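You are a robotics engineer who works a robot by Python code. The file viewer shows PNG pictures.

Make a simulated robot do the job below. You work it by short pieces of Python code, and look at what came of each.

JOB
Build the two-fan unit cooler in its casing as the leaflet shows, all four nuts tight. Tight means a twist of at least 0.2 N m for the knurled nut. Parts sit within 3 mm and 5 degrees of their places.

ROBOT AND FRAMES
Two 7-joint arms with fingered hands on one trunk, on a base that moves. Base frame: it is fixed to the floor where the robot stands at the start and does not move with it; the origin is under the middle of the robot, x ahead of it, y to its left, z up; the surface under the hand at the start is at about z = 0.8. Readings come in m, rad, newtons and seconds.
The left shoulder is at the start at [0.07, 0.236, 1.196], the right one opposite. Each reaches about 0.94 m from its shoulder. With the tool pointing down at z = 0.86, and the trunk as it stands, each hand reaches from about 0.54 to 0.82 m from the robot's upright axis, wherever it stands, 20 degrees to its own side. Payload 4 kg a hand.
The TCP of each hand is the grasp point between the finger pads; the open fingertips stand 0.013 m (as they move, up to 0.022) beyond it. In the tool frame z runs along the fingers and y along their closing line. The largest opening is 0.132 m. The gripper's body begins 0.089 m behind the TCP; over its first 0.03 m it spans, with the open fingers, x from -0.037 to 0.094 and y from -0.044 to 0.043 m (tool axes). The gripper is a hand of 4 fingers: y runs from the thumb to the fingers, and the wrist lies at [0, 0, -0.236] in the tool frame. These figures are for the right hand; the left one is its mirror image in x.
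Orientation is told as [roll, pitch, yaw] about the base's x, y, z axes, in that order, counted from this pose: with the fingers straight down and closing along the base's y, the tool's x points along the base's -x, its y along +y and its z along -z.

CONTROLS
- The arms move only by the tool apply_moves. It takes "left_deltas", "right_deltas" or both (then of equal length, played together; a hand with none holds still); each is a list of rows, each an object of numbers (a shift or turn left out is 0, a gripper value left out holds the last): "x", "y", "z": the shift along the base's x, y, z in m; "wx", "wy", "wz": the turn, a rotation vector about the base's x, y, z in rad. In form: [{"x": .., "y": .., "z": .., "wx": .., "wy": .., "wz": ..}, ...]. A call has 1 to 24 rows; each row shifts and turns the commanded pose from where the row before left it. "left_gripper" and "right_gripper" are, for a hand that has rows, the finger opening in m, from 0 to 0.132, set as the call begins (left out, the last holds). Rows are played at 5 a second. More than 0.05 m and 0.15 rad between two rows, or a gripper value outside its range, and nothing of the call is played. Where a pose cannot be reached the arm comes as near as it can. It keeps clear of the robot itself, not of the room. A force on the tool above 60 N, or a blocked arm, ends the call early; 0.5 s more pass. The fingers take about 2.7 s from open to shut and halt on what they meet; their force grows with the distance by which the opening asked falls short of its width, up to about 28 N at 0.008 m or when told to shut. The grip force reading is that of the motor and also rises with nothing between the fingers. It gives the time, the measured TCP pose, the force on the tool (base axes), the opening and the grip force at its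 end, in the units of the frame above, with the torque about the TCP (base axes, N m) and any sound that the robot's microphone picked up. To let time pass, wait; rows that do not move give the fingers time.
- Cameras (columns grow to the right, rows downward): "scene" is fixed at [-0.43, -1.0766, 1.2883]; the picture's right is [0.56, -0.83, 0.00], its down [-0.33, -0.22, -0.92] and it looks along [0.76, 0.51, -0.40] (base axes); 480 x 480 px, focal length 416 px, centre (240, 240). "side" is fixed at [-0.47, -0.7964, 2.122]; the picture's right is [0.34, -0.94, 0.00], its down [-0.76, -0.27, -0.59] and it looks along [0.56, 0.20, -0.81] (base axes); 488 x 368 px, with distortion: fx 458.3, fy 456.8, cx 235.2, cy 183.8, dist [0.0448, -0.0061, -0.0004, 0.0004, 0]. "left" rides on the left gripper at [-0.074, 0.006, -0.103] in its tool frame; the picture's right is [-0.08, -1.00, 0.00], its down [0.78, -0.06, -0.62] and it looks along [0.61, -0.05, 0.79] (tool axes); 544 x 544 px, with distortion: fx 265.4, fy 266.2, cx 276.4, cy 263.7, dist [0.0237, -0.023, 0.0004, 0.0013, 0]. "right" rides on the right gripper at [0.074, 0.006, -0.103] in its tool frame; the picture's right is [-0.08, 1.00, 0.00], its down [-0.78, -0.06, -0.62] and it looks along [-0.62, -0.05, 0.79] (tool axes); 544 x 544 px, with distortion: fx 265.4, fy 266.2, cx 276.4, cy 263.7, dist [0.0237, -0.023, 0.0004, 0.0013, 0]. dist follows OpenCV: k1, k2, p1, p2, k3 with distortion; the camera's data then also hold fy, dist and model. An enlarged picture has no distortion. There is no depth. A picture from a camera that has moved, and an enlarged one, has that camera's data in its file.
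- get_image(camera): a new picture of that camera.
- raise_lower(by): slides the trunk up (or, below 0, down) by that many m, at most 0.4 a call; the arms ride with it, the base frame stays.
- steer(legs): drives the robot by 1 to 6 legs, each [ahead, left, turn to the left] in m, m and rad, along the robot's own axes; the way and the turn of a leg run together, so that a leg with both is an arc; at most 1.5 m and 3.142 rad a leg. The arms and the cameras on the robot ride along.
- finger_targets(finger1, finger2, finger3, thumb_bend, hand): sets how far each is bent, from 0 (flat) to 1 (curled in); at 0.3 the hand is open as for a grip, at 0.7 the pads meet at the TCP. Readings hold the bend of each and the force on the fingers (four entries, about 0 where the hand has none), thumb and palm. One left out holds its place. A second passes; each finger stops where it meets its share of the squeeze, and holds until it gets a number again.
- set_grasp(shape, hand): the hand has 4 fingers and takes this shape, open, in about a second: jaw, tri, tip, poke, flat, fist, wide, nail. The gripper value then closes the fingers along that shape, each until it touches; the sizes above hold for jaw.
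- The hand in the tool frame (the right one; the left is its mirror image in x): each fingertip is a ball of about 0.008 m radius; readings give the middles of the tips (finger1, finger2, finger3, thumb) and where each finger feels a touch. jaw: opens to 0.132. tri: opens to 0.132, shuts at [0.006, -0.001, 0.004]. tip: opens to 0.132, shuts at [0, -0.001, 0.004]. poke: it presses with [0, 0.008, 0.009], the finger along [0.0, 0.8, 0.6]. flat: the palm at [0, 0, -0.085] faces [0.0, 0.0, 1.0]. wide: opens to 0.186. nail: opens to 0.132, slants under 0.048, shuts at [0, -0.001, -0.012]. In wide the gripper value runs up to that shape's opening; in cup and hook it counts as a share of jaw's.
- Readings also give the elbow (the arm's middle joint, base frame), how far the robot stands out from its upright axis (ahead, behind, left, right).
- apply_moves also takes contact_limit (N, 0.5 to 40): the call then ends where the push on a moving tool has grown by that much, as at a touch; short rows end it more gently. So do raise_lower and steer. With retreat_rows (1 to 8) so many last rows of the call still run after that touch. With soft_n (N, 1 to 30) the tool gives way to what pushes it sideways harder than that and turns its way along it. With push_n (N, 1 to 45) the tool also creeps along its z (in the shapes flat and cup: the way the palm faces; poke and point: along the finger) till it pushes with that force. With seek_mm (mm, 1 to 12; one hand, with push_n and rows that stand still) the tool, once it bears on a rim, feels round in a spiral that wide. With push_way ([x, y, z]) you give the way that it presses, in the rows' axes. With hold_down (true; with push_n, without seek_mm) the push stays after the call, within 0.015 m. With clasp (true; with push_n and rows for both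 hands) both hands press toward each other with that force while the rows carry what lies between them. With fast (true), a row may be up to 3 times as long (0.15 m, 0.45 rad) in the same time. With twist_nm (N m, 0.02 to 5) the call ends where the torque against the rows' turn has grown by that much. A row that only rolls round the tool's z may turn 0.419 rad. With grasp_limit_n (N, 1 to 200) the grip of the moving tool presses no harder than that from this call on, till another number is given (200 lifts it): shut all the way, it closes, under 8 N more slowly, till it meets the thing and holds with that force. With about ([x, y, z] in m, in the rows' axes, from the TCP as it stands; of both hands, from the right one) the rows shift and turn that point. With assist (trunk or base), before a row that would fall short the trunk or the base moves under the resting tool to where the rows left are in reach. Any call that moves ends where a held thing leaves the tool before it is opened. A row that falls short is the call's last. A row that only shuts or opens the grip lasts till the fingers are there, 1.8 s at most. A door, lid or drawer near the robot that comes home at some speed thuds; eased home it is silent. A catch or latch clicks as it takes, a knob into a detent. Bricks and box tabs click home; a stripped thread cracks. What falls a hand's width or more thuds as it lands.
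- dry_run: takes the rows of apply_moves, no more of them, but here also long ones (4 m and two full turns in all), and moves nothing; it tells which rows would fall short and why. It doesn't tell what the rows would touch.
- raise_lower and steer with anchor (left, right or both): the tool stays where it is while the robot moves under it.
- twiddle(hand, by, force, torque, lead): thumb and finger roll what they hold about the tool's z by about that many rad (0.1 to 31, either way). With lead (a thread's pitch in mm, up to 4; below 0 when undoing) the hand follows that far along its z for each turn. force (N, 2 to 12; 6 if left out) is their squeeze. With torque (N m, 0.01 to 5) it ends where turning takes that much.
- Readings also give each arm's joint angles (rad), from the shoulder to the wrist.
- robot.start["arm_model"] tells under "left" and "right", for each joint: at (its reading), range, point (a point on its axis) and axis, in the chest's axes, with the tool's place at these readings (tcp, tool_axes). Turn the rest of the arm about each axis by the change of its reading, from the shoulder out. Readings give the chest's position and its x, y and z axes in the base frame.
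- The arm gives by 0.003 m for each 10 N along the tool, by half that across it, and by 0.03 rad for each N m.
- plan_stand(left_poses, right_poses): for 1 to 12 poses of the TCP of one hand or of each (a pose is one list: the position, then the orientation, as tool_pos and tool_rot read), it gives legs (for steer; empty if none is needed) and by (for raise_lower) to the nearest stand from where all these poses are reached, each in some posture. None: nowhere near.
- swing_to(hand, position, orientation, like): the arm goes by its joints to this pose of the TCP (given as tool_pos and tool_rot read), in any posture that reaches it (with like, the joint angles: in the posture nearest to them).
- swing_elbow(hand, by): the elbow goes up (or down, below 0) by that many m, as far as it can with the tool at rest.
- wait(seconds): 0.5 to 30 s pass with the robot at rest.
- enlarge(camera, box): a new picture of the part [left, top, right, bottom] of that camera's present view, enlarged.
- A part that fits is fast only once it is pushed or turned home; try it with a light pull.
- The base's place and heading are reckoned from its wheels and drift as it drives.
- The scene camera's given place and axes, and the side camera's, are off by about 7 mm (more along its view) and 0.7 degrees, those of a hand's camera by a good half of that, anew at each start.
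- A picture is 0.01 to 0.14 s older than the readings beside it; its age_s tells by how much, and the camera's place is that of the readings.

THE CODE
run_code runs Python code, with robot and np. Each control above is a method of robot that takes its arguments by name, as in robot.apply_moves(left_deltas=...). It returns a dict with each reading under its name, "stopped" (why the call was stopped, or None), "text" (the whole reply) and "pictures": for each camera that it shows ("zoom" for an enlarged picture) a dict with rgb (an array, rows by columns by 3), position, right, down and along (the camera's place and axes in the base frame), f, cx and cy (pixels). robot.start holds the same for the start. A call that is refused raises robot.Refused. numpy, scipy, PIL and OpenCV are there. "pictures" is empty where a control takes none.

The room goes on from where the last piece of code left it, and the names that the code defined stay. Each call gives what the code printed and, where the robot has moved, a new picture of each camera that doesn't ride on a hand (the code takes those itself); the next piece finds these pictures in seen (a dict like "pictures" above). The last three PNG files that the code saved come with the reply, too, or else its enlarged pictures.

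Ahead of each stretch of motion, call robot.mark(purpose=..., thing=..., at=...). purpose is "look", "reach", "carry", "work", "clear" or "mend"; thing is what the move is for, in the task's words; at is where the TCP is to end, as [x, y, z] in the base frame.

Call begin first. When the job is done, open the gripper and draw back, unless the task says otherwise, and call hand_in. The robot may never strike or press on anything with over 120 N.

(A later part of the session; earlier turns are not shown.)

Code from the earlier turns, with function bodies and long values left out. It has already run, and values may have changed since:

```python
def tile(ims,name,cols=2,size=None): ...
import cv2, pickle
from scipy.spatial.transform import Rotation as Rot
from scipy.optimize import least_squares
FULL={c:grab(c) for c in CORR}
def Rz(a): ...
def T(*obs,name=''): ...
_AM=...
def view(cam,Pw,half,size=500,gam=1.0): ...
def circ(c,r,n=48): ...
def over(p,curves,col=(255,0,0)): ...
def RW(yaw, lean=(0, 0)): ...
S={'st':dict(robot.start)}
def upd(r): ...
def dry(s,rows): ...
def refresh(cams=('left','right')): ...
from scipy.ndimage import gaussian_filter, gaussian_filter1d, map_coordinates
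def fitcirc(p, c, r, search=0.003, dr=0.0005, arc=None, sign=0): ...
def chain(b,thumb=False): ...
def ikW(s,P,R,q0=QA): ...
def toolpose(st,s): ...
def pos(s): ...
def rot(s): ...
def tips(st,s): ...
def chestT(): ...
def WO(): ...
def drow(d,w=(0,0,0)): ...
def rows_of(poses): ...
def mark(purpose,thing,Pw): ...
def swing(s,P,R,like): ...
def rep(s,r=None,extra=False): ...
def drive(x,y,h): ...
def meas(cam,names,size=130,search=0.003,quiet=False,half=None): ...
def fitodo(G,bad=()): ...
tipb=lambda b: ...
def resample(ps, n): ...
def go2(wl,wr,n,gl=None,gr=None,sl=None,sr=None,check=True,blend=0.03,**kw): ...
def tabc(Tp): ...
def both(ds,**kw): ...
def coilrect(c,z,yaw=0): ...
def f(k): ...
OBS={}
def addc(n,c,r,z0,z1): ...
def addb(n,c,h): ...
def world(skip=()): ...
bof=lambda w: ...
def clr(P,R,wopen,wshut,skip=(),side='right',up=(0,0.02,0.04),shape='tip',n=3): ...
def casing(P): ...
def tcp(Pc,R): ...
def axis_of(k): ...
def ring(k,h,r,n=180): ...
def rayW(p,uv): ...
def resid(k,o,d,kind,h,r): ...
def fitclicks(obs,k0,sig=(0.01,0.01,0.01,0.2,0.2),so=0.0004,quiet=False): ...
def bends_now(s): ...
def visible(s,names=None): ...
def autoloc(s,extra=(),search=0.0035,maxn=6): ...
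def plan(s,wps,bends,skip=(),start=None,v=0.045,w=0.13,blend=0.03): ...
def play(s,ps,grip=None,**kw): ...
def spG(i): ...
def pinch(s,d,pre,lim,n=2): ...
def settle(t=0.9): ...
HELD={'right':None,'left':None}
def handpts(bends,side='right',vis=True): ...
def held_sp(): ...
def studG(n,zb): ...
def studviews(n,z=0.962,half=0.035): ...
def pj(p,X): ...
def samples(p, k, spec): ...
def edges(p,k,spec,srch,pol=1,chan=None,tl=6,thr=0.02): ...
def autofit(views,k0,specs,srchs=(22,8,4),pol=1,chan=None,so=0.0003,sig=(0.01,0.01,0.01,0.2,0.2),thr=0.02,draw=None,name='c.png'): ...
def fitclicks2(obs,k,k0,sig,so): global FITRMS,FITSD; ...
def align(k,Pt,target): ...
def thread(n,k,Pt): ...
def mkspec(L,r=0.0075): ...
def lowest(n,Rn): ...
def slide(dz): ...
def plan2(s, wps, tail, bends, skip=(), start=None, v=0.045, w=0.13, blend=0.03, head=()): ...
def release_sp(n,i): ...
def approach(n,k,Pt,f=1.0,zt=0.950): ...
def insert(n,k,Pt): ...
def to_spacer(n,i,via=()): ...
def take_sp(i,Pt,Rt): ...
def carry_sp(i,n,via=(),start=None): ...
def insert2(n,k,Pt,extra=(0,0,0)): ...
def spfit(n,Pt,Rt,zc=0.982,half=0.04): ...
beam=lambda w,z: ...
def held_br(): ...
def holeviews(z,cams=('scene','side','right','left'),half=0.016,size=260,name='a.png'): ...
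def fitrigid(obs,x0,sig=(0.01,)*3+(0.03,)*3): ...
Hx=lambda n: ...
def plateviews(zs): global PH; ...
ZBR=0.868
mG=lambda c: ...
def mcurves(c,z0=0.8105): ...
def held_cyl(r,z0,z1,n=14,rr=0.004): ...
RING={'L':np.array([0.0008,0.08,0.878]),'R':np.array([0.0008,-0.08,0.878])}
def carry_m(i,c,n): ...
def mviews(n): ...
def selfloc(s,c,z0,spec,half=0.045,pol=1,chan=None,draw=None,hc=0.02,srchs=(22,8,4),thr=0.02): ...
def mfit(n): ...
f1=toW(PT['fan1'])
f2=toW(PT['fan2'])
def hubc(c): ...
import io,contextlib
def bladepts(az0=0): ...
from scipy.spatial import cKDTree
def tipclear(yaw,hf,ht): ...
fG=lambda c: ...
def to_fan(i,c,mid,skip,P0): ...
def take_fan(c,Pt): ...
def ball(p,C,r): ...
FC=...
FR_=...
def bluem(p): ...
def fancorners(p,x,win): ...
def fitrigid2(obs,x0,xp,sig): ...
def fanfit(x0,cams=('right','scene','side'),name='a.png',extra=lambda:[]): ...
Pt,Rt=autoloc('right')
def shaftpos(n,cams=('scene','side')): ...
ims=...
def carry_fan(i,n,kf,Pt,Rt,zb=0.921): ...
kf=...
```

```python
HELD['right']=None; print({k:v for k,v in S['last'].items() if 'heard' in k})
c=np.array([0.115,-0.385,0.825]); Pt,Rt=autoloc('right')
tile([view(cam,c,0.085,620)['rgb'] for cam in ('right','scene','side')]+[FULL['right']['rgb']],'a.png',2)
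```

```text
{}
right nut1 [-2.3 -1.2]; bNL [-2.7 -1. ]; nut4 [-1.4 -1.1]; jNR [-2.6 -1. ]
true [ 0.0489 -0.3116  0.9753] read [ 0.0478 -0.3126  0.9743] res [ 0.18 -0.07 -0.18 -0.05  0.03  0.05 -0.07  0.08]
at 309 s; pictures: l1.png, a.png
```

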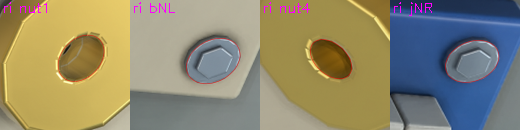

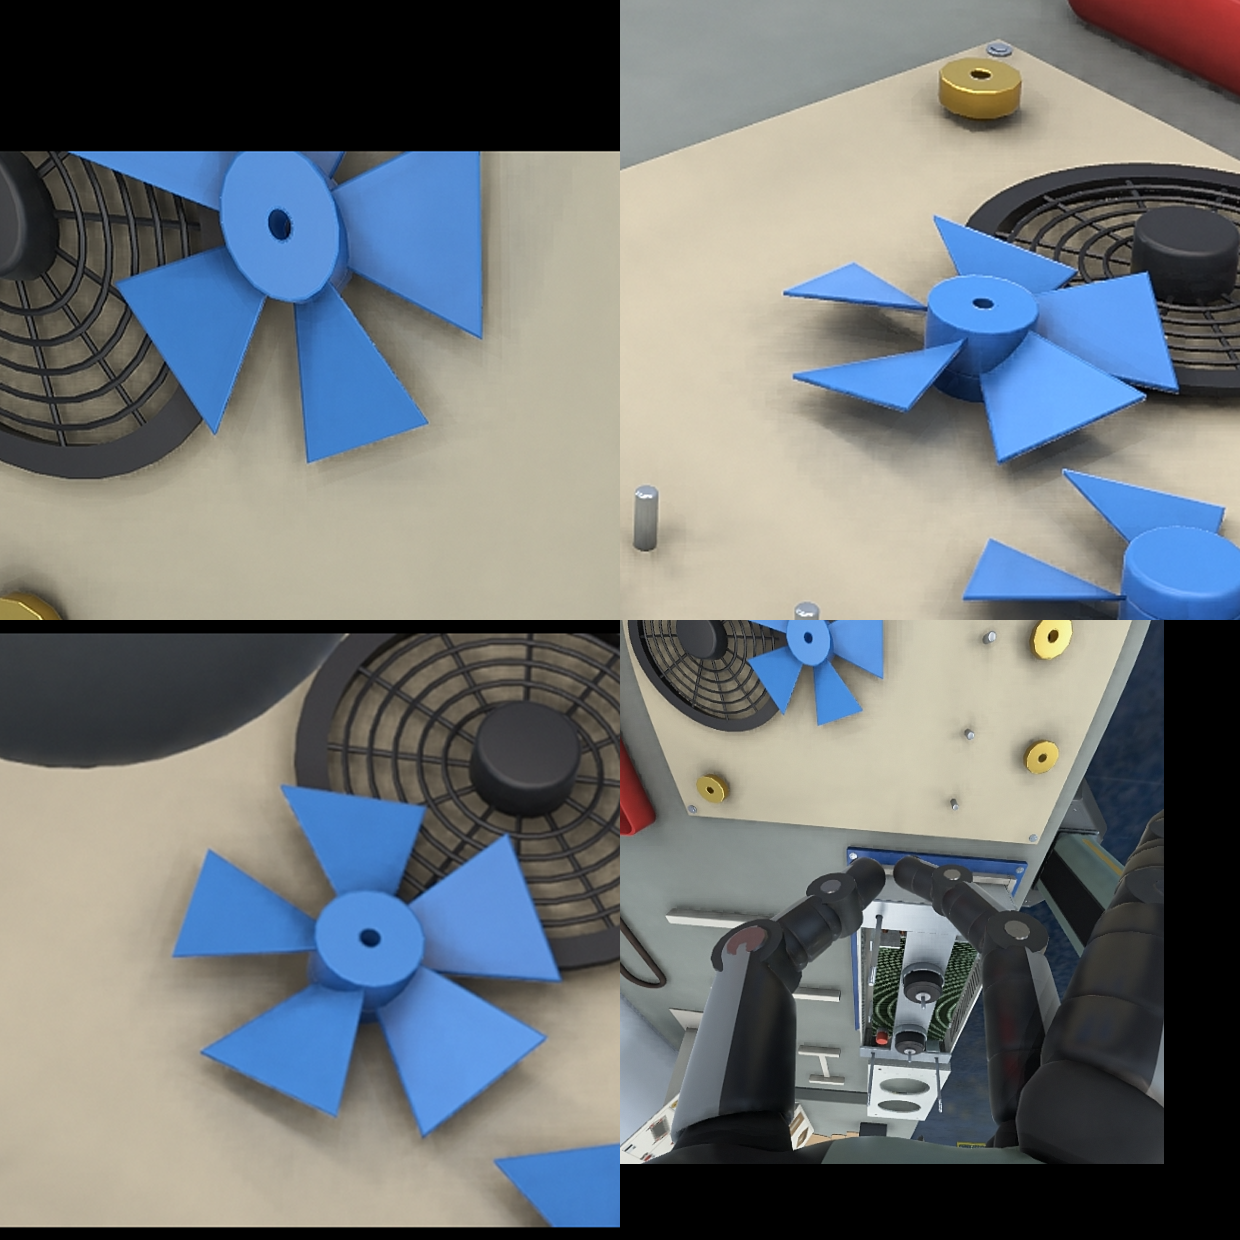

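```python
pS=view('side',c,0.085,620); pC=view('scene',c,0.085,620)
with contextlib.redirect_stdout(io.StringIO()):
    Xb=T((pC,1,(363,303)),(pS,1,(370,318))); Xk=[T((pC,1,a),(pS,1,b)) for a,b in [((315,216),(282,166)),((455,271),(425,185)),((164,293),(174,336)),((381,461),(423,515))]]
print(Xb)
for X in Xk: d=X-Xb; print('r %.1f az %.1f dz %.1f'%(np.hypot(*d[:2])*1000,np.degrees(np.arctan2(d[1],d[0])),d[2]*1000))
def flipped(az): return Rz(np.radians(az))@Rot.from_rotvec([np.pi,0,0]).as_matrix()
d=Xk[0]-Xb; az0=np.degrees(np.arctan2(d[1],d[0]))+30.8
x0=np.r_[Xb,Rot.from_matrix(flipped(az0)).as_rotvec()]
PV=[view(cam,Xb-[0,0,0.008],0.066,640) for cam in ('scene','side')]; x=x0.copy()
for win in (25,14): obs=sum([fancorners(p,x,win) for p in PV],[]); x,res,sd=fitrigid2(obs,x,x0,(0.004,)*3+(0.15,)*3)
xF1=x.copy(); RF1=Rot.from_rotvec(x[3:]).as_matrix(); print(x[:3],'axis',RF1[:,2],'x-axis az',np.degrees(np.arctan2(RF1[1,0],RF1[0,0])),res)
ims=[over(p,[np.array([FR_[2*j],FC[2*j],FC[2*j+1],FR_[2*j+1]])@RF1.T+x[:3] for j in range(5)]) for p in PV]
g1=np.array([0.1987,-0.401,0.831]); g2=np.array([0.1987,-0.54,0.831]); PG={}
for i,g in ((1,g1),(2,g2)):
    for cam in ('scene','side'):
        PG[i,cam]=view(cam,g-[0,0,0.012],0.075,640); k_=np.r_[g[:2],0.8105,0,0]; ims.append(over(PG[i,cam],[ring(k_,0.0205,0.014),ring(k_,0.006,0.062)]))
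tile(ims,'a.png',3,size=600)
```

```text
[ 0.1184 -0.4013  0.8339]
r 53.7 az 60.3 dz -2.8
r 54.9 az 16.1 dz -14.6
r 53.6 az 132.7 dz -3.4
r 52.7 az -128.2 dz -16.0
[ 0.1185 -0.4012  0.8335] axis [ 0.0201  0.0184 -0.9996] x-axis az 91.49323917041528 [0.4 0.5 0.9 0.9 0.4 0.2 0.9 0.5 0.3 0.3 0.3 0.5 0.5 0.6 0.2 0.1 0.3 0.1 0.1]
at 309 s; pictures: a.png
```

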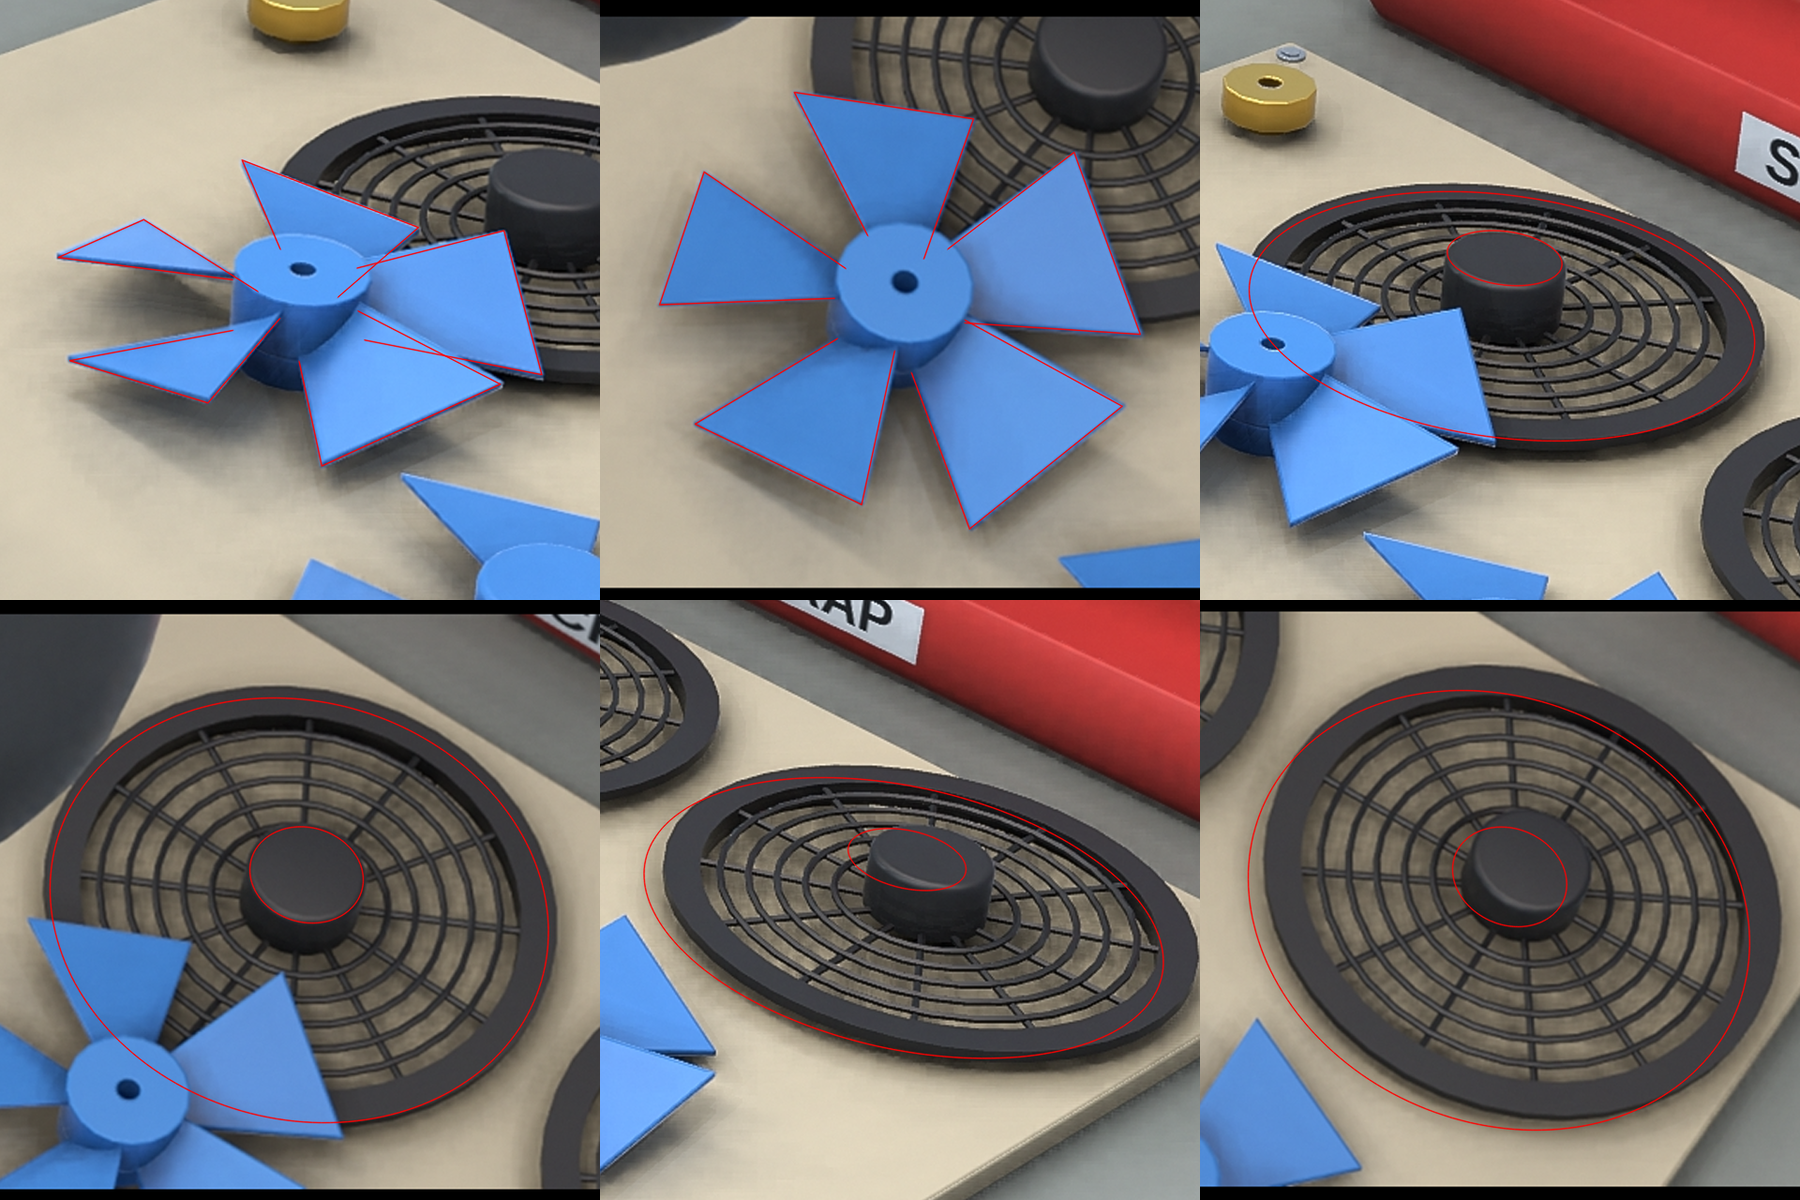

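```python
import inspect
import dis
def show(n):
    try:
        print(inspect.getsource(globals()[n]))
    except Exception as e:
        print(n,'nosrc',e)
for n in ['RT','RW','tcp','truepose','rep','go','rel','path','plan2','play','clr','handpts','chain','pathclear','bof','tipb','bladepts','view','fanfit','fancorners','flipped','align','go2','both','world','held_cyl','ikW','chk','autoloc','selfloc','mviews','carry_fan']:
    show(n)
```

```text
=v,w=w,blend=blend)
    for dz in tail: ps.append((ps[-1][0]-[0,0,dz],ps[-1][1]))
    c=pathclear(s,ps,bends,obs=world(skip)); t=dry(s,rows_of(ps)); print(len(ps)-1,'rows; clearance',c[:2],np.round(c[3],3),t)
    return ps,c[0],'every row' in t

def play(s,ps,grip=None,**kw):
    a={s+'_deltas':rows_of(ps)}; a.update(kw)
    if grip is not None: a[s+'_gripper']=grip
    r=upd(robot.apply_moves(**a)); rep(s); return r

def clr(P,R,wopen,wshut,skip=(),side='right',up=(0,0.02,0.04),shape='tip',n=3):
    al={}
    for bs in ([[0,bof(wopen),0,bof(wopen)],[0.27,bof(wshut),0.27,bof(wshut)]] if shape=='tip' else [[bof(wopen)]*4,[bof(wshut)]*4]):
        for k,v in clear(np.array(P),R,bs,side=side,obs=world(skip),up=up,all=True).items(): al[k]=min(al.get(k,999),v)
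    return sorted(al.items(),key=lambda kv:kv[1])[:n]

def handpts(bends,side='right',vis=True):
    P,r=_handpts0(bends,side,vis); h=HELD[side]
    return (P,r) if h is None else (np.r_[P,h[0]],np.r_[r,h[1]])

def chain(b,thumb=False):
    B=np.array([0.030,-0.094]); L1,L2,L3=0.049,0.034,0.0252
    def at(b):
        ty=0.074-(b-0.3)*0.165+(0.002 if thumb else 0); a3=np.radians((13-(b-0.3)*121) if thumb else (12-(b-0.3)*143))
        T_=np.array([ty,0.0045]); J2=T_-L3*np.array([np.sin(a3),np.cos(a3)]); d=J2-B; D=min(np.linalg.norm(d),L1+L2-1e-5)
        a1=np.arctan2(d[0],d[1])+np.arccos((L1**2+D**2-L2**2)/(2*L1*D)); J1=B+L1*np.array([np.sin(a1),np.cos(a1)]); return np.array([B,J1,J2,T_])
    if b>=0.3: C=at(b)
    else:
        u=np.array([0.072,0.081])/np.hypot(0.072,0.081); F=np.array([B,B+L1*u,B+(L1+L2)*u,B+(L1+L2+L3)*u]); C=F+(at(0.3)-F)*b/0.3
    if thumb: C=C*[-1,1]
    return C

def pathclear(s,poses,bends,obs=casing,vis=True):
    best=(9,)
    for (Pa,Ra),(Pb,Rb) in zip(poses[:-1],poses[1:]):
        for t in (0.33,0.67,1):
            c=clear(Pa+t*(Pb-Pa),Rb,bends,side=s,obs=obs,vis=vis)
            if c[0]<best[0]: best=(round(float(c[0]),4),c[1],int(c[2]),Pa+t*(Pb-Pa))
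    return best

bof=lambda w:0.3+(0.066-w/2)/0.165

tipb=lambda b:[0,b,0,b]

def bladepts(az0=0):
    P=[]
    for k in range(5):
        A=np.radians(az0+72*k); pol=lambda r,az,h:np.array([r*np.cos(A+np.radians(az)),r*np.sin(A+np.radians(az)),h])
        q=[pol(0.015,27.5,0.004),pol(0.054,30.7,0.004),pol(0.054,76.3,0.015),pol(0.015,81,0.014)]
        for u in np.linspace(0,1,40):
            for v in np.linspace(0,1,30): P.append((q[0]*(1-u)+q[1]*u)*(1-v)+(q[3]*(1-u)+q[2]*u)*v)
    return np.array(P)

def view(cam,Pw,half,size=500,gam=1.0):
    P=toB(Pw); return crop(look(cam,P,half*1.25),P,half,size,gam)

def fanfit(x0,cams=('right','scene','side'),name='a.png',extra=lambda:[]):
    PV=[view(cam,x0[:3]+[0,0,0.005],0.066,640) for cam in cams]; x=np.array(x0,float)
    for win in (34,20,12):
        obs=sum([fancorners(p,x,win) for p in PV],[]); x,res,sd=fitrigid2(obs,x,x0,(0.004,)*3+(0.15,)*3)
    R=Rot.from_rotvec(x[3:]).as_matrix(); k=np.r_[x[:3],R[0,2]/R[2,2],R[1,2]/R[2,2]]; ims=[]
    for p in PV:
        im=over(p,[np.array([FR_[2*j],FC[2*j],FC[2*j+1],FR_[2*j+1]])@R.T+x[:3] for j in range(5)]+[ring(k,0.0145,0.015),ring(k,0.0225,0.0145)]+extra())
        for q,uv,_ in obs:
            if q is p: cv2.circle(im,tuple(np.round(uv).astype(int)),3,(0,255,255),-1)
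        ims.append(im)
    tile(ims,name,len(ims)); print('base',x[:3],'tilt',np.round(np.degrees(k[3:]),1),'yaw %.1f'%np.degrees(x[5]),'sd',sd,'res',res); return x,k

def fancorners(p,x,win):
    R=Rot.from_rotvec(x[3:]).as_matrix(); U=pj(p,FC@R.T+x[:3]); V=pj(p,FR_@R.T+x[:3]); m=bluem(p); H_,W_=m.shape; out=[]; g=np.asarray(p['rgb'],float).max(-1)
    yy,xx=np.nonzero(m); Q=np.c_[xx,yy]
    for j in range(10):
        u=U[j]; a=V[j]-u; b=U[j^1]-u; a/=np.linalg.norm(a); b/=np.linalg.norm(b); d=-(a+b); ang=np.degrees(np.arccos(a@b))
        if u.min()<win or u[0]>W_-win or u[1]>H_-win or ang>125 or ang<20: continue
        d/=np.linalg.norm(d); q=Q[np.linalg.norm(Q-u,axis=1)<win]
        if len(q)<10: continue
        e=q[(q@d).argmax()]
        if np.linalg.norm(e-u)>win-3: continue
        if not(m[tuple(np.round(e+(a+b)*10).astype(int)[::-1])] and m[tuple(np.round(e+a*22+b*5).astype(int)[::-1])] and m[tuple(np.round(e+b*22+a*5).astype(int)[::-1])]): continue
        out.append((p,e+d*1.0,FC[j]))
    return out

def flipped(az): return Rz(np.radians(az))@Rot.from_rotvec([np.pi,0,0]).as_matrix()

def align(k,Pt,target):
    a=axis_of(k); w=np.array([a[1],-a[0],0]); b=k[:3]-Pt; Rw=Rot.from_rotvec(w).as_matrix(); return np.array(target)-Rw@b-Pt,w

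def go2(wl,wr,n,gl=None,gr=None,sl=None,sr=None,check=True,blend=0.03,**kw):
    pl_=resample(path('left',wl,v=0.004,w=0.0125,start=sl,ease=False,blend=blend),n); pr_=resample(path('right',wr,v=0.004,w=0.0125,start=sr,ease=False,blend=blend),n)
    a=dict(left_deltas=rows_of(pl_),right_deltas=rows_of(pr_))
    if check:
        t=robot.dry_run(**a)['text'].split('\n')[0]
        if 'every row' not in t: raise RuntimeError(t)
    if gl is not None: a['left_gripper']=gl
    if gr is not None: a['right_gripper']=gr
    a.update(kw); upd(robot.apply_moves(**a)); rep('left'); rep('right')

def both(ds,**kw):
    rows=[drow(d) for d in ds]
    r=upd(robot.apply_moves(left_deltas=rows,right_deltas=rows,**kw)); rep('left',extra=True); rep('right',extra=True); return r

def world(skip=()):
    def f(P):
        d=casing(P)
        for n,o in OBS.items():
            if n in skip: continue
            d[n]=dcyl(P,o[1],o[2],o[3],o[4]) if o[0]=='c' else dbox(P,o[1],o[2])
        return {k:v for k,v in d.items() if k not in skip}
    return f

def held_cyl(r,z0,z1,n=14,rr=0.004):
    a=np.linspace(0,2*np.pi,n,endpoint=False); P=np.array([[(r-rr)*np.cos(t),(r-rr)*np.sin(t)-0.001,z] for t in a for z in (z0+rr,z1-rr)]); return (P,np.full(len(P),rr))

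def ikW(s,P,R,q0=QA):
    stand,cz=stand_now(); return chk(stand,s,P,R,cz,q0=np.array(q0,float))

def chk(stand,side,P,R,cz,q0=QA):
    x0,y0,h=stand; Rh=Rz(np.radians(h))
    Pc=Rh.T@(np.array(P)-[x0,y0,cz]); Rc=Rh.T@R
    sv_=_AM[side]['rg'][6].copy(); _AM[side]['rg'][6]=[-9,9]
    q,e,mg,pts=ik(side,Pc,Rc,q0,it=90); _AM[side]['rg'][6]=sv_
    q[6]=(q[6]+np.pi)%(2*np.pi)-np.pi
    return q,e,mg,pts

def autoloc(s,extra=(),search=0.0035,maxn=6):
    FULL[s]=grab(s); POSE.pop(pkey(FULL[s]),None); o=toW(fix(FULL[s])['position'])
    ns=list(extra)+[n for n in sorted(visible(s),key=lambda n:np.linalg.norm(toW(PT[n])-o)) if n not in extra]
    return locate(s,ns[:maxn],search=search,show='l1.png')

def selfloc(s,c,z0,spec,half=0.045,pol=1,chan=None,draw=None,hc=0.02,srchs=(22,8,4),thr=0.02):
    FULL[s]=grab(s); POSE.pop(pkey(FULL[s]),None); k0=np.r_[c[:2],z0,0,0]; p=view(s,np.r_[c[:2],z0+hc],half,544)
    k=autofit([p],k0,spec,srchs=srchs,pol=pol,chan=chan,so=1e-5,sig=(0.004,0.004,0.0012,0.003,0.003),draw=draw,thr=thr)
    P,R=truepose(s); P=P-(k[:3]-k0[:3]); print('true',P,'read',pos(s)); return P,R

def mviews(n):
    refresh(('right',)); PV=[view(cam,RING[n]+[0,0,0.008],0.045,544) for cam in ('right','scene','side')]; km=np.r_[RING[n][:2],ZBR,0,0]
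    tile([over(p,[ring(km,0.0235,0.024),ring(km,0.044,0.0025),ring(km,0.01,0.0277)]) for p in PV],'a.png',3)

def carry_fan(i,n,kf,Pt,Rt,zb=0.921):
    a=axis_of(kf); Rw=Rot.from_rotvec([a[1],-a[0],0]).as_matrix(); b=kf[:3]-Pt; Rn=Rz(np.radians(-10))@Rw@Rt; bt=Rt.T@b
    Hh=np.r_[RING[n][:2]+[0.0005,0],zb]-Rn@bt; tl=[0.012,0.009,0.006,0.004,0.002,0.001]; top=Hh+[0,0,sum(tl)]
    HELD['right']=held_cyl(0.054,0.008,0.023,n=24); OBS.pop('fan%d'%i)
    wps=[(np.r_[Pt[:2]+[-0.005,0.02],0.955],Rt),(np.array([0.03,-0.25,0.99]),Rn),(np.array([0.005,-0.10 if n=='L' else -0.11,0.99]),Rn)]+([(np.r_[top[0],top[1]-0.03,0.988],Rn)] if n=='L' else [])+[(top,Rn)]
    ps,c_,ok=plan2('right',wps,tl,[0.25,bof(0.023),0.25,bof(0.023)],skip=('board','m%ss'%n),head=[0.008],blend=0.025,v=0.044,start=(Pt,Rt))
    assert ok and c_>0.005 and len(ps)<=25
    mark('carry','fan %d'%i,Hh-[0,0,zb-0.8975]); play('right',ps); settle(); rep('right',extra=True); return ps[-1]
at 309 s; pictures: none, as the robot has not moved
```

```python
refresh(('right',))
c=np.array([0.11,-0.45,0.82])
ims=[view(cam,c,0.15,660)['rgb'] for cam in ('right','scene','side')]
tile(ims,'a.png',3)
rep('right',extra=True); rep('left',extra=True)
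print(S['right'].keys() if 'right' in S else S.keys())
```

```text
right t=308.8 [ 0.0478 -0.3126  0.9743] yaw 98.6 lean (-2.7,0.1) F [ 0.7 -0.5  0.8] T [ 0.02 -0.   -0.02] open 0.0053 grip 0.1 | stop: stopped in row 8 (right hand): the held thing left the tool; the commanded pose is now the measured one
   q [1.57, 1.16, -2.09, 1.82, -1.02, -0.15, -1.09] cz 1.4461 ff [0.1, 0.0, 0.0, 0.0, 0.0, 0.0] tips(mm) [[22.4, 100.5, -11.3], [-0.3, 9.2, 5.2], [-23.1, 100.7, -11.2], [0.7, -12.8, 3.6]]
left t=308.8 [-0.0169  0.4416  0.9491] yaw 90.1 lean (0.1,0.2) F [ 0.5 -0.9 -0.3] T [ 0.01 -0.01  0.  ] open 0.0677 grip 0.0 | stop: stopped in row 8 (right hand): the held thing left the tool; the commanded pose is now the measured one
   q [1.53, 1.12, -2.16, 1.96, -0.98, -0.24, -0.81] cz 1.4461 ff [0.0, 0.0, 0.0, 0.0, 0.0, 0.0] tips(mm) [[-22.9, 42.1, 5.1], [-0.2, 42.5, 4.9], [23.0, 42.2, 6.2], [0.2, -44.1, 3.7]]
dict_keys(['st', 'last'])
at 309 s; pictures: a.png
```

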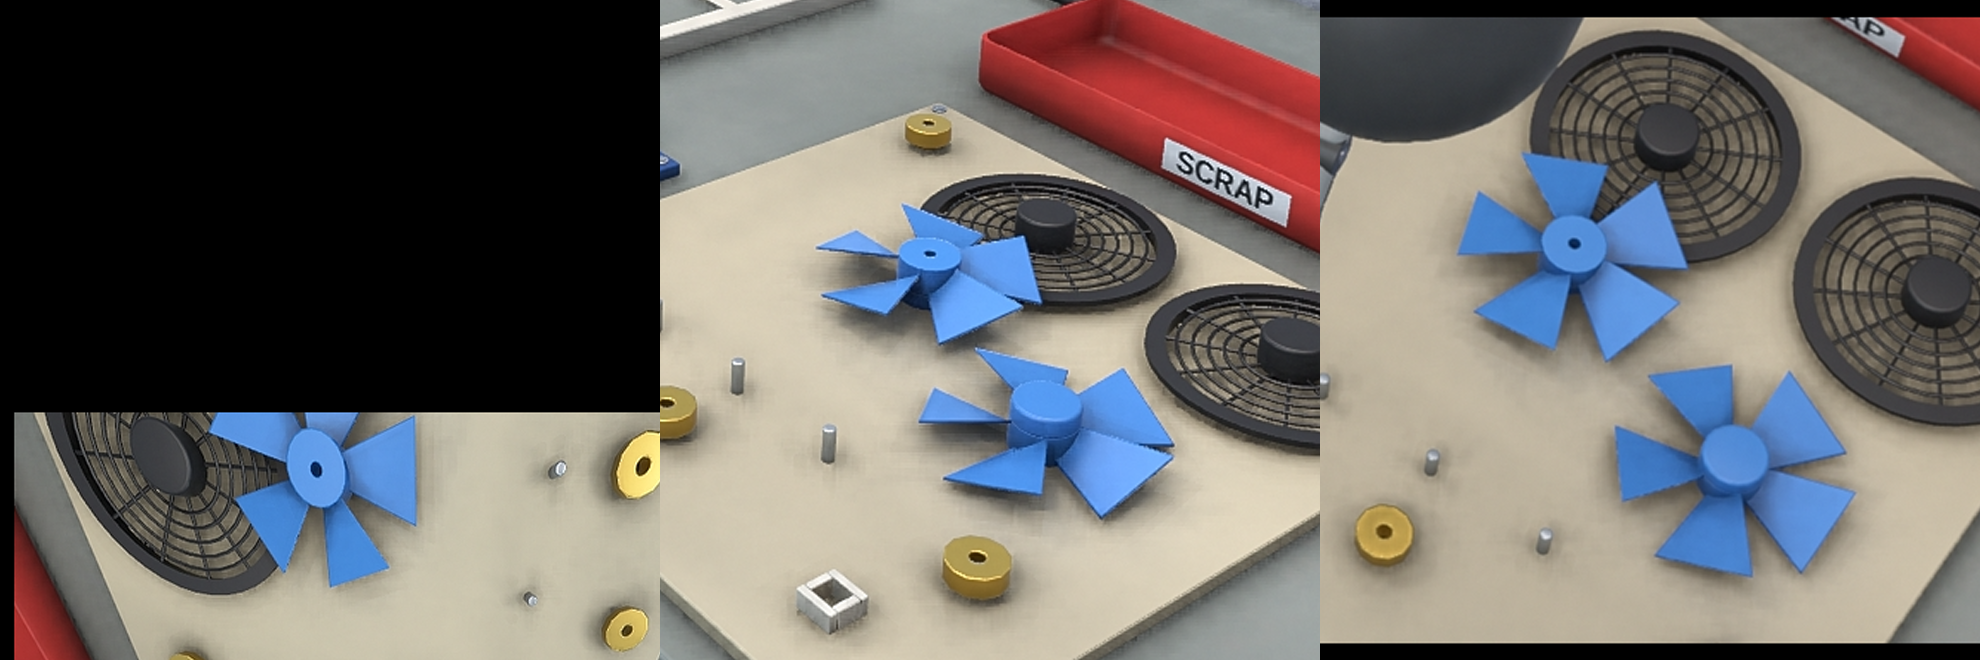

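```python
print(xF1, np.degrees(Rot.from_matrix(RF1).as_euler('zyx')))
xf2,kf2=fanfit(np.r_[f2[:2],0.8105,0,0,0],cams=('scene','side'),name='a.png')
PG=[view(cam,np.array([0.2,-0.47,0.815]),0.15,900) for cam in ('scene','side')]
ims=[]
for p in PG:
    cs=[]
    for g in (np.array([0.1987,-0.401]),np.array([0.204,-0.542])):
        cs+= [circ(np.r_[g,0.8105],0.064,90),circ(np.r_[g,0.817],0.064,90),circ(np.r_[g,0.831],0.014,60)]
    ims.append(over(p,cs))
tile(ims,'b.png',2)
print(_AM['right']['rg'],_AM['left']['rg'])
```

```text
[ 0.1185 -0.4012  0.8335  2.1912  2.2487  0.0427] [ -91.4933    1.1519 -178.947 ]
base [ 0.0749 -0.5153  0.8107] tilt [-0.7 -0.4] yaw 0.5 sd [0.22 0.16 0.29 0.26 0.23 0.14] res [0.3 0.3 0.3 0.4 0.3 0.2 0.2 0.6 0.6 0.5 0.2 0.4 0.2 0.3 0.2 0.2 0.2 0.5 0.3 0.1]
[[-1.1519  2.9671]
 [-0.4014  2.5656]
 [-2.5656  2.5656]
 [ 0.0349  2.5133]
 [-1.4661  1.4661]
 [-2.0071  2.0071]
 [-3.002   3.002 ]] [[-1.1519  2.9671]
 [-0.4014  2.5656]
 [-2.5656  2.5656]
 [ 0.0349  2.5133]
 [-1.4661  1.4661]
 [-2.0071  2.0071]
 [-3.002   3.002 ]]
at 309 s; pictures: a.png, b.png
```

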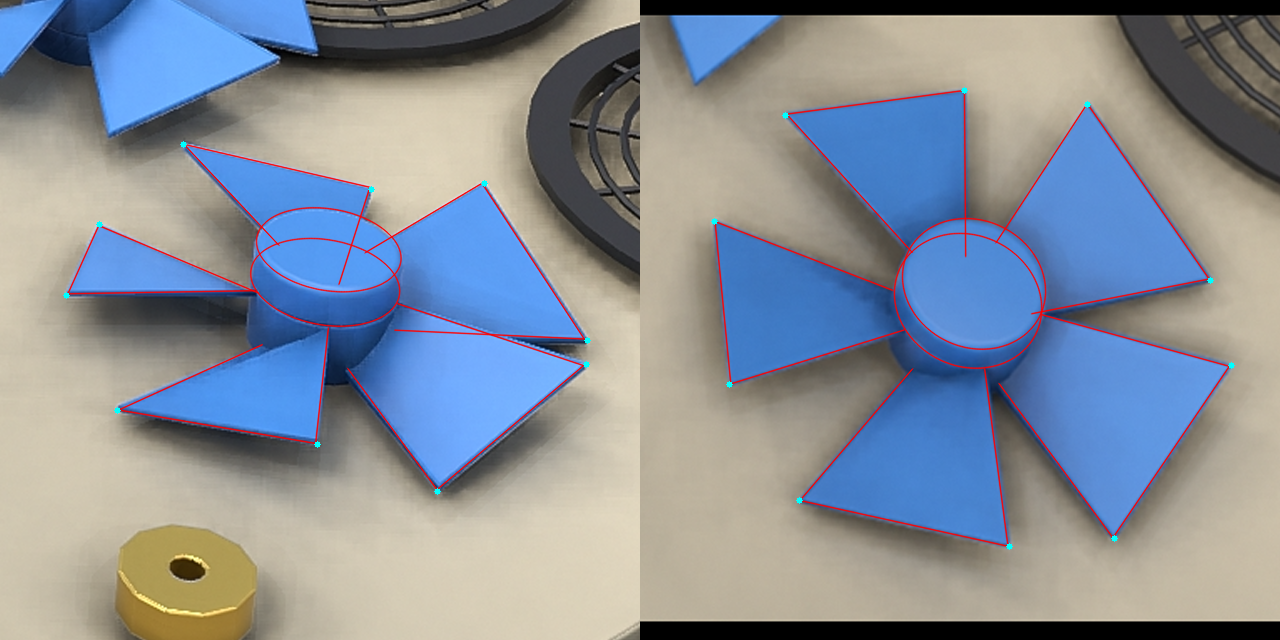

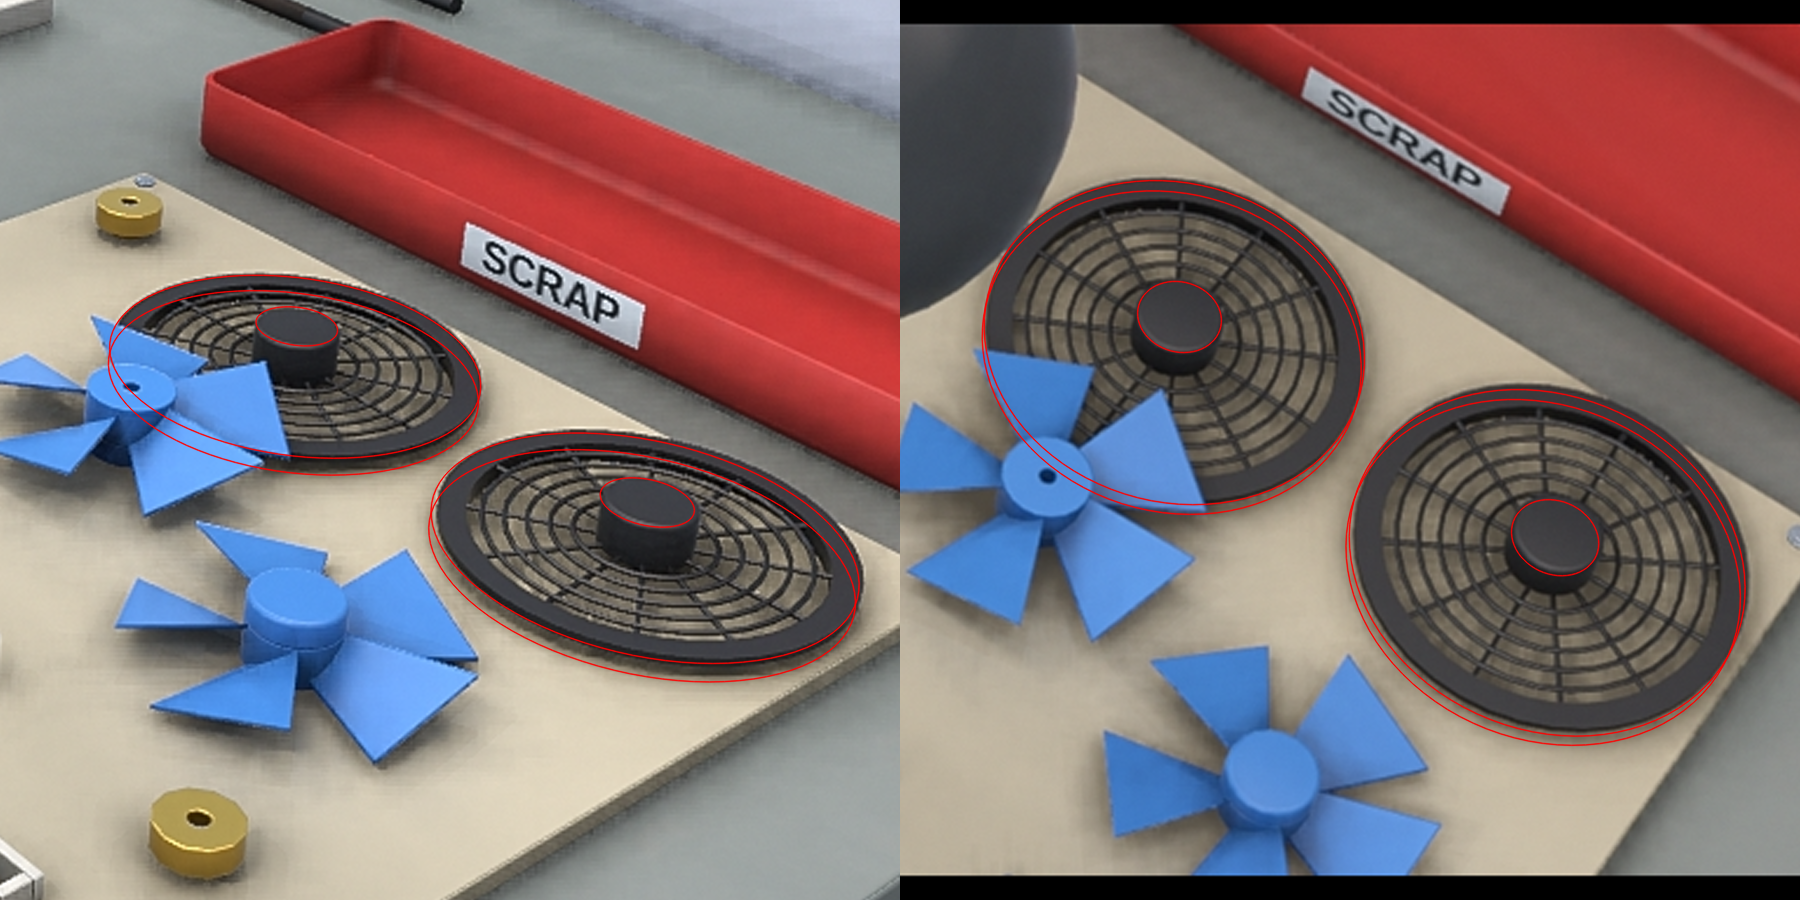

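```python
g1=np.array([0.1987,-0.401]); g2=np.array([0.2045,-0.5422])
addc('g2',g2,0.064,0.811,0.819); addc('g2k',g2,0.014,0.811,0.832); addc('g1',g1,0.064,0.811,0.819)
def fanpts():
    P=[]
    for j in range(5):
        q=[FR_[2*j],FC[2*j],FC[2*j+1],FR_[2*j+1]]
        for u in np.linspace(0,1,40):
            for v in np.linspace(0,1,45): P.append((q[0]*(1-u)+q[1]*u)*(1-v)+(q[3]*(1-u)+q[2]*u)*v)
    for a in np.linspace(0,2*np.pi,60):
        for h in np.linspace(0,0.023,12): P.append([0.0145*np.cos(a),0.0145*np.sin(a),h])
    return np.array(P)
FP=fanpts(); FT=cKDTree(FP)
def fing(k,b,side='right',n=14):
    x=[0.023,0,-0.023,0][k]*(1 if side=='right' else -1); C=chain(b,k==3); P=[];r=[]
    for i in (1,2):
        for t in np.linspace(0,1,n): q=C[i]*(1-t)+C[i+1]*t; P.append([x,q[0],q[1]]); r.append([0,0.0095,0.008][i]+(0.001 if k==3 else 0))
    return np.array(P),np.array(r)
def fdist(P,R,k,b,Pf,Rf,side='right'):
    X,r=fing(k,b,side); Xw=X@R.T+P; d,i=FT.query((Xw-Pf)@Rf); j=(d-r).argmin(); return d[j]-r[j]-0.0003,Xw[j],FP[i[j]]@Rf.T+Pf
def contacts(P,R,Pf,Rf,side='right',pr=True):
    out=[]
    for k in range(4):
        for b in np.arange(0.3,0.7,0.001):
            d,xc,xp=fdist(P,R,k,b,Pf,Rf,side)
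            if d<0: break
        t=R.T@(xp-P); n=R.T@(xp-xc); n/=np.linalg.norm(n); out.append((b,t,n))
        if pr: print('  f%d b %.3f w %.4f contact'%(k+1,b,2*(0.066-(b-0.3)*0.165)),np.round(t*1000,1),'n',np.round(n,2))
    return out
PF2=np.r_[0.0749,-0.5153,0.8105]; RF2=Rz(np.radians(0.5)); PF1=xF1[:3].copy()
def others(P,R,w,fans,skip=()):
    res={}
    for k in range(4):
        for nm,(Pf,Rf) in fans.items(): res[nm+'/f%d'%(k+1)]=min(fdist(P+[0,0,u],R,k,bof(w),Pf,Rf)[0] for u in (0,0.004,0.008,0.012))
        X,r=fing(k,bof(w)); X=np.r_[X,X[-1:]+[0,0,0.0045]]; r=np.r_[r,0.005]; D=world(('fan1','fan2','board')+tuple(skip))(X@R.T+P)
        for n,v in D.items():
            if (v-r).min()<0.01: res[n+'/f%d'%(k+1)]=(v-r).min()
    return [(k,round(v*1000,1)) for k,v in sorted(res.items(),key=lambda kv:kv[1]) if v<0.008]
for yaw in (0,4.5,7):
    R=RW(yaw); P=np.r_[PF2[:2],0.8245]-R@[0,0.001,0]; print('fan2 yaw',yaw); contacts(P,R,PF2,RF2); print(others(P,R,0.100,{'fan1':(PF1,RF1),'fan2':(PF2,RF2)}))
for yaw in (-20,-16,-12,-8,10,15):
    R=RW(yaw); P=np.r_[PF1[:2],0.8245]-R@[0,0.001,0]; print('fan1 yaw',yaw); contacts(P,R,PF1,RF1); print(others(P,R,0.100,{'fan1':(PF1,RF1)}))
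```

```text
fan2 yaw 0
  f1 b 0.418 w 0.0931 contact [19.2 48.2  8.1] n [-0.46 -0.77  0.44]
  f2 b 0.519 w 0.0597 contact [-7.9 36.9 -0.3] n [-0.95 -0.27 -0.14]
  f3 b 0.413 w 0.0947 contact [-18.3  48.8   1.4] n [ 0.56 -0.81 -0.14]
  f4 b 0.411 w 0.0954 contact [ -0.  -48.4   4.9] n [-0.    1.    0.04]
[('fan2/f3', np.float64(1.9)), ('fan2/f4', np.float64(2.3)), ('fan2/f1', np.float64(2.7)), ('fan1/f3', np.float64(3.0)), ('fan2/f2', np.float64(4.9))]
fan2 yaw 4.5
  f1 b 0.421 w 0.0921 contact [19.4 47.1  6.9] n [-0.43 -0.85  0.29]
  f2 b 0.495 w 0.0676 contact [ 5.8 40.3 10.3] n [ 0.7  -0.18  0.69]
  f3 b 0.403 w 0.0980 contact [-17.7  50.8  -0.1] n [ 0.64 -0.77 -0.09]
  f4 b 0.410 w 0.0957 contact [ -0.9 -48.6   3.7] n [-0.09  0.99 -0.09]
[('fan2/f3', np.float64(0.6)), ('fan2/f4', np.float64(2.1)), ('fan2/f2', np.float64(2.6)), ('fan1/f3', np.float64(2.8)), ('fan2/f1', np.float64(3.3))]
fan2 yaw 7
  f1 b 0.422 w 0.0917 contact [19.9 46.5  6.1] n [-0.38 -0.9   0.2 ]
  f2 b 0.420 w 0.0924 contact [ 5.8 53.3 10.4] n [ 0.69 -0.11  0.71]
  f3 b 0.397 w 0.1000 contact [-18.5  51.3  -0.6] n [ 0.54 -0.83  0.09]
  f4 b 0.409 w 0.0960 contact [ -1.5 -49.    2.9] n [-0.16  0.99  0.04]
[('fan2/f3', np.float64(-0.2)), ('fan2/f2', np.float64(0.8)), ('fan2/f4', np.float64(1.8)), ('fan1/f3', np.float64(2.8)), ('fan2/f1', np.float64(3.5))]
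fan1 yaw -20
  f1 b 0.402 w 0.0983 contact [17.8 50.7  3.9] n [-0.62 -0.78 -0.07]
  f2 b 0.441 w 0.0855 contact [-8.2 51.  -6.7] n [-0.99 -0.16  0.04]
  f3 b 0.421 w 0.0921 contact [-19.1  47.5  -3.5] n [ 0.47 -0.88 -0.03]
  f4 b 0.412 w 0.0950 contact [  0.2 -48.3   2.3] n [ 0.03  1.   -0.03]
[('g1/f3', np.float64(-8.5)), ('fan1/f1', np.float64(0.6)), ('fan1/f2', np.float64(1.3)), ('fan1/f4', np.float64(2.3)), ('fan1/f3', np.float64(2.6))]
fan1 yaw -16
  f1 b 0.412 w 0.0950 contact [18.2 49.   2.8] n [-0.59 -0.81  0.02]
  f2 b 0.502 w 0.0653 contact [ 7.9 38.2  4.6] n [ 0.95 -0.3   0.01]
  f3 b 0.415 w 0.0940 contact [-18.5  48.8  -4.8] n [ 0.54 -0.84  0.05]
  f4 b 0.413 w 0.0947 contact [ -0.1 -48.2   1.3] n [-0.01  1.    0.07]
[('g1/f3', np.float64(-7.0)), ('fan1/f3', np.float64(1.8)), ('fan1/f1', np.float64(1.9)), ('fan1/f4', np.float64(2.4)), ('fan1/f2', np.float64(4.5))]
fan1 yaw -12
  f1 b 0.418 w 0.0931 contact [18.8 47.7  1.6] n [-0.51 -0.85 -0.11]
  f2 b 0.416 w 0.0937 contact [ 8.1 53.3  4.6] n [ 0.98 -0.19  0.01]
  f3 b 0.406 w 0.0970 contact [-18.2  50.4  -6. ] n [ 0.59 -0.8  -0.1 ]
  f4 b 0.412 w 0.0950 contact [ -0.4 -48.4   0.2] n [-0.04  1.   -0.05]
[('g1/f3', np.float64(-3.5)), ('fan1/f3', np.float64(0.7)), ('fan1/f2', np.float64(0.8)), ('fan1/f4', np.float64(2.2)), ('fan1/f1', np.float64(2.8))]
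fan1 yaw -8
  f1 b 0.422 w 0.0917 contact [18.8 47.1  0.7] n [-0.5  -0.86  0.01]
  f2 b 0.376 w 0.1069 contact [ 4.6 54.7  4.6] n [ 0.56 -0.83  0.01]
  f3 b 0.396 w 0.1003 contact [-19.5  51.   -6.8] n [ 0.42 -0.91  0.04]
  f4 b 0.409 w 0.0960 contact [ -1.6 -49.   -1.1] n [-0.17  0.98  0.02]
[('fan1/f2', np.float64(-2.6)), ('fan1/f3', np.float64(-0.5)), ('g1/f3', np.float64(0.6)), ('fan1/f4', np.float64(1.7)), ('fan1/f1', np.float64(3.3))]
fan1 yaw 10
  f1 b 0.415 w 0.0940 contact [21.4 47.5 -3.6] n [-0.19 -0.98 -0.04]
  f2 b 0.387 w 0.1033 contact [-1.9 51.6  2.1] n [-0.24 -0.97 -0.06]
  f3 b 0.512 w 0.0620 contact [-28.9  36.5  -6.5] n [-0.71 -0.67 -0.22]
  f4 b 0.387 w 0.1033 contact [  3.  -52.5  -4.5] n [0.32 0.94 0.07]
[('fan1/f2', np.float64(-1.6)), ('fan1/f4', np.float64(-1.3)), ('fan1/f1', np.float64(2.3)), ('fan1/f3', np.float64(3.4))]
fan1 yaw 15
  f1 b 0.407 w 0.0967 contact [22.  48.8 -4.7] n [-0.12 -0.99  0.06]
  f2 b 0.392 w 0.1016 contact [-0.7 50.8  0.7] n [-0.08 -1.    0.01]
  f3 b 0.400 w 0.0990 contact [-16.7  52.2   4.6] n [ 0.76 -0.65  0.01]
  f4 b 0.415 w 0.0940 contact [  7.7 -52.   -4.5] n [0.83 0.56 0.07]
[('fan1/f2', np.float64(-1.0)), ('fan1/f3', np.float64(0.2)), ('fan1/f1', np.float64(1.1)), ('fan1/f4', np.float64(1.6))]
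at 309 s; pictures: none, as the robot has not moved
```

```python
addc('fan1',PF1[:2],0.055,0.811,0.834)
Rg=RW(3.5); Pg=np.r_[PF2[:2],0.8245]-Rg@[0,0.001,0]
q,e,mg,_=ikW('right',Pg,Rg,q0=S['st']['right']['q'] if False else [1.57,1.16,-2.09,1.82,-1.02,-0.15,-1.09]); print(np.round(q,2),e,mg)
tl=[0.010,0.006,0.003,0.001]; Hh=Pg+[0,0,0.034]
ps,c_,ok=plan2('right',[(np.r_[Pg[:2]+[-0.003,0.03],0.93],RW(15)),(Hh+[0,0,sum(tl)],Rg)],tl,[bof(0.102)]*4,skip=('board',))
print(dry('right',rows_of(ps+[(Pg,Rg)])))
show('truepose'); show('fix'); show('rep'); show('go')
```

```text
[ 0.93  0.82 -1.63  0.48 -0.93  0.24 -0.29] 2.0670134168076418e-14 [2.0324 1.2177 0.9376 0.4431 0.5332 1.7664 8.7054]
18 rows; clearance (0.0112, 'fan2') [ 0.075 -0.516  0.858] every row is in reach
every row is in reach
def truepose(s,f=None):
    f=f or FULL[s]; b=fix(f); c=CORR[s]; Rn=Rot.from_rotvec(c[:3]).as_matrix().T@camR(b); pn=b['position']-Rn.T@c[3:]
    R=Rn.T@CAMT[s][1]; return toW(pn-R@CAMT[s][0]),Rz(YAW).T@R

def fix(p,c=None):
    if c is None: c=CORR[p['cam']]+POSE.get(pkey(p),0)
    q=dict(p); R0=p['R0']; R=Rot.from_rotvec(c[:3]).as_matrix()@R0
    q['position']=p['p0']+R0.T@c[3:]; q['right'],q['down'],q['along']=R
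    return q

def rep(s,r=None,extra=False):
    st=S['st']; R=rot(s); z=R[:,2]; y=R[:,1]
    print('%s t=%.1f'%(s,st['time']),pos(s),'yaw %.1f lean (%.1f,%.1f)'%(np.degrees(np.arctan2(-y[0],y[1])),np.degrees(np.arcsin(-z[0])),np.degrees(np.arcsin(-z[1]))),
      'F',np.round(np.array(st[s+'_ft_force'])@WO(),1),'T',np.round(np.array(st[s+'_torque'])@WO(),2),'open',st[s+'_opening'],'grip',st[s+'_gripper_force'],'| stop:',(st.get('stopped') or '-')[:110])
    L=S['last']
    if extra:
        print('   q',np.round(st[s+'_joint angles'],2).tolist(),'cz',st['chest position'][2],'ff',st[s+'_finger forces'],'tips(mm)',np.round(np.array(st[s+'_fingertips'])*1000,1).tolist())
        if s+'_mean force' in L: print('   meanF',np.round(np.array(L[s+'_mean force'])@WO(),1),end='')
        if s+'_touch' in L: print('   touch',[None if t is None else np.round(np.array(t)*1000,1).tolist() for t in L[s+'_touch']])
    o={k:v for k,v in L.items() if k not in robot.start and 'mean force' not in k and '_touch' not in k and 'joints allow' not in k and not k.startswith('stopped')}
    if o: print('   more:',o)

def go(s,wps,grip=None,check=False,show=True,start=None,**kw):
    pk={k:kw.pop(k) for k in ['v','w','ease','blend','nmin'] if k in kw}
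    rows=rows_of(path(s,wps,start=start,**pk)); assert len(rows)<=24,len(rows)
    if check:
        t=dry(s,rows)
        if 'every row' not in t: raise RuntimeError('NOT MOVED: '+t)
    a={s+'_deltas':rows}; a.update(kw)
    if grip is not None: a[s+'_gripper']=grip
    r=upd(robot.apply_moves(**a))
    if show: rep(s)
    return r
at 309 s; pictures: scene, side
```

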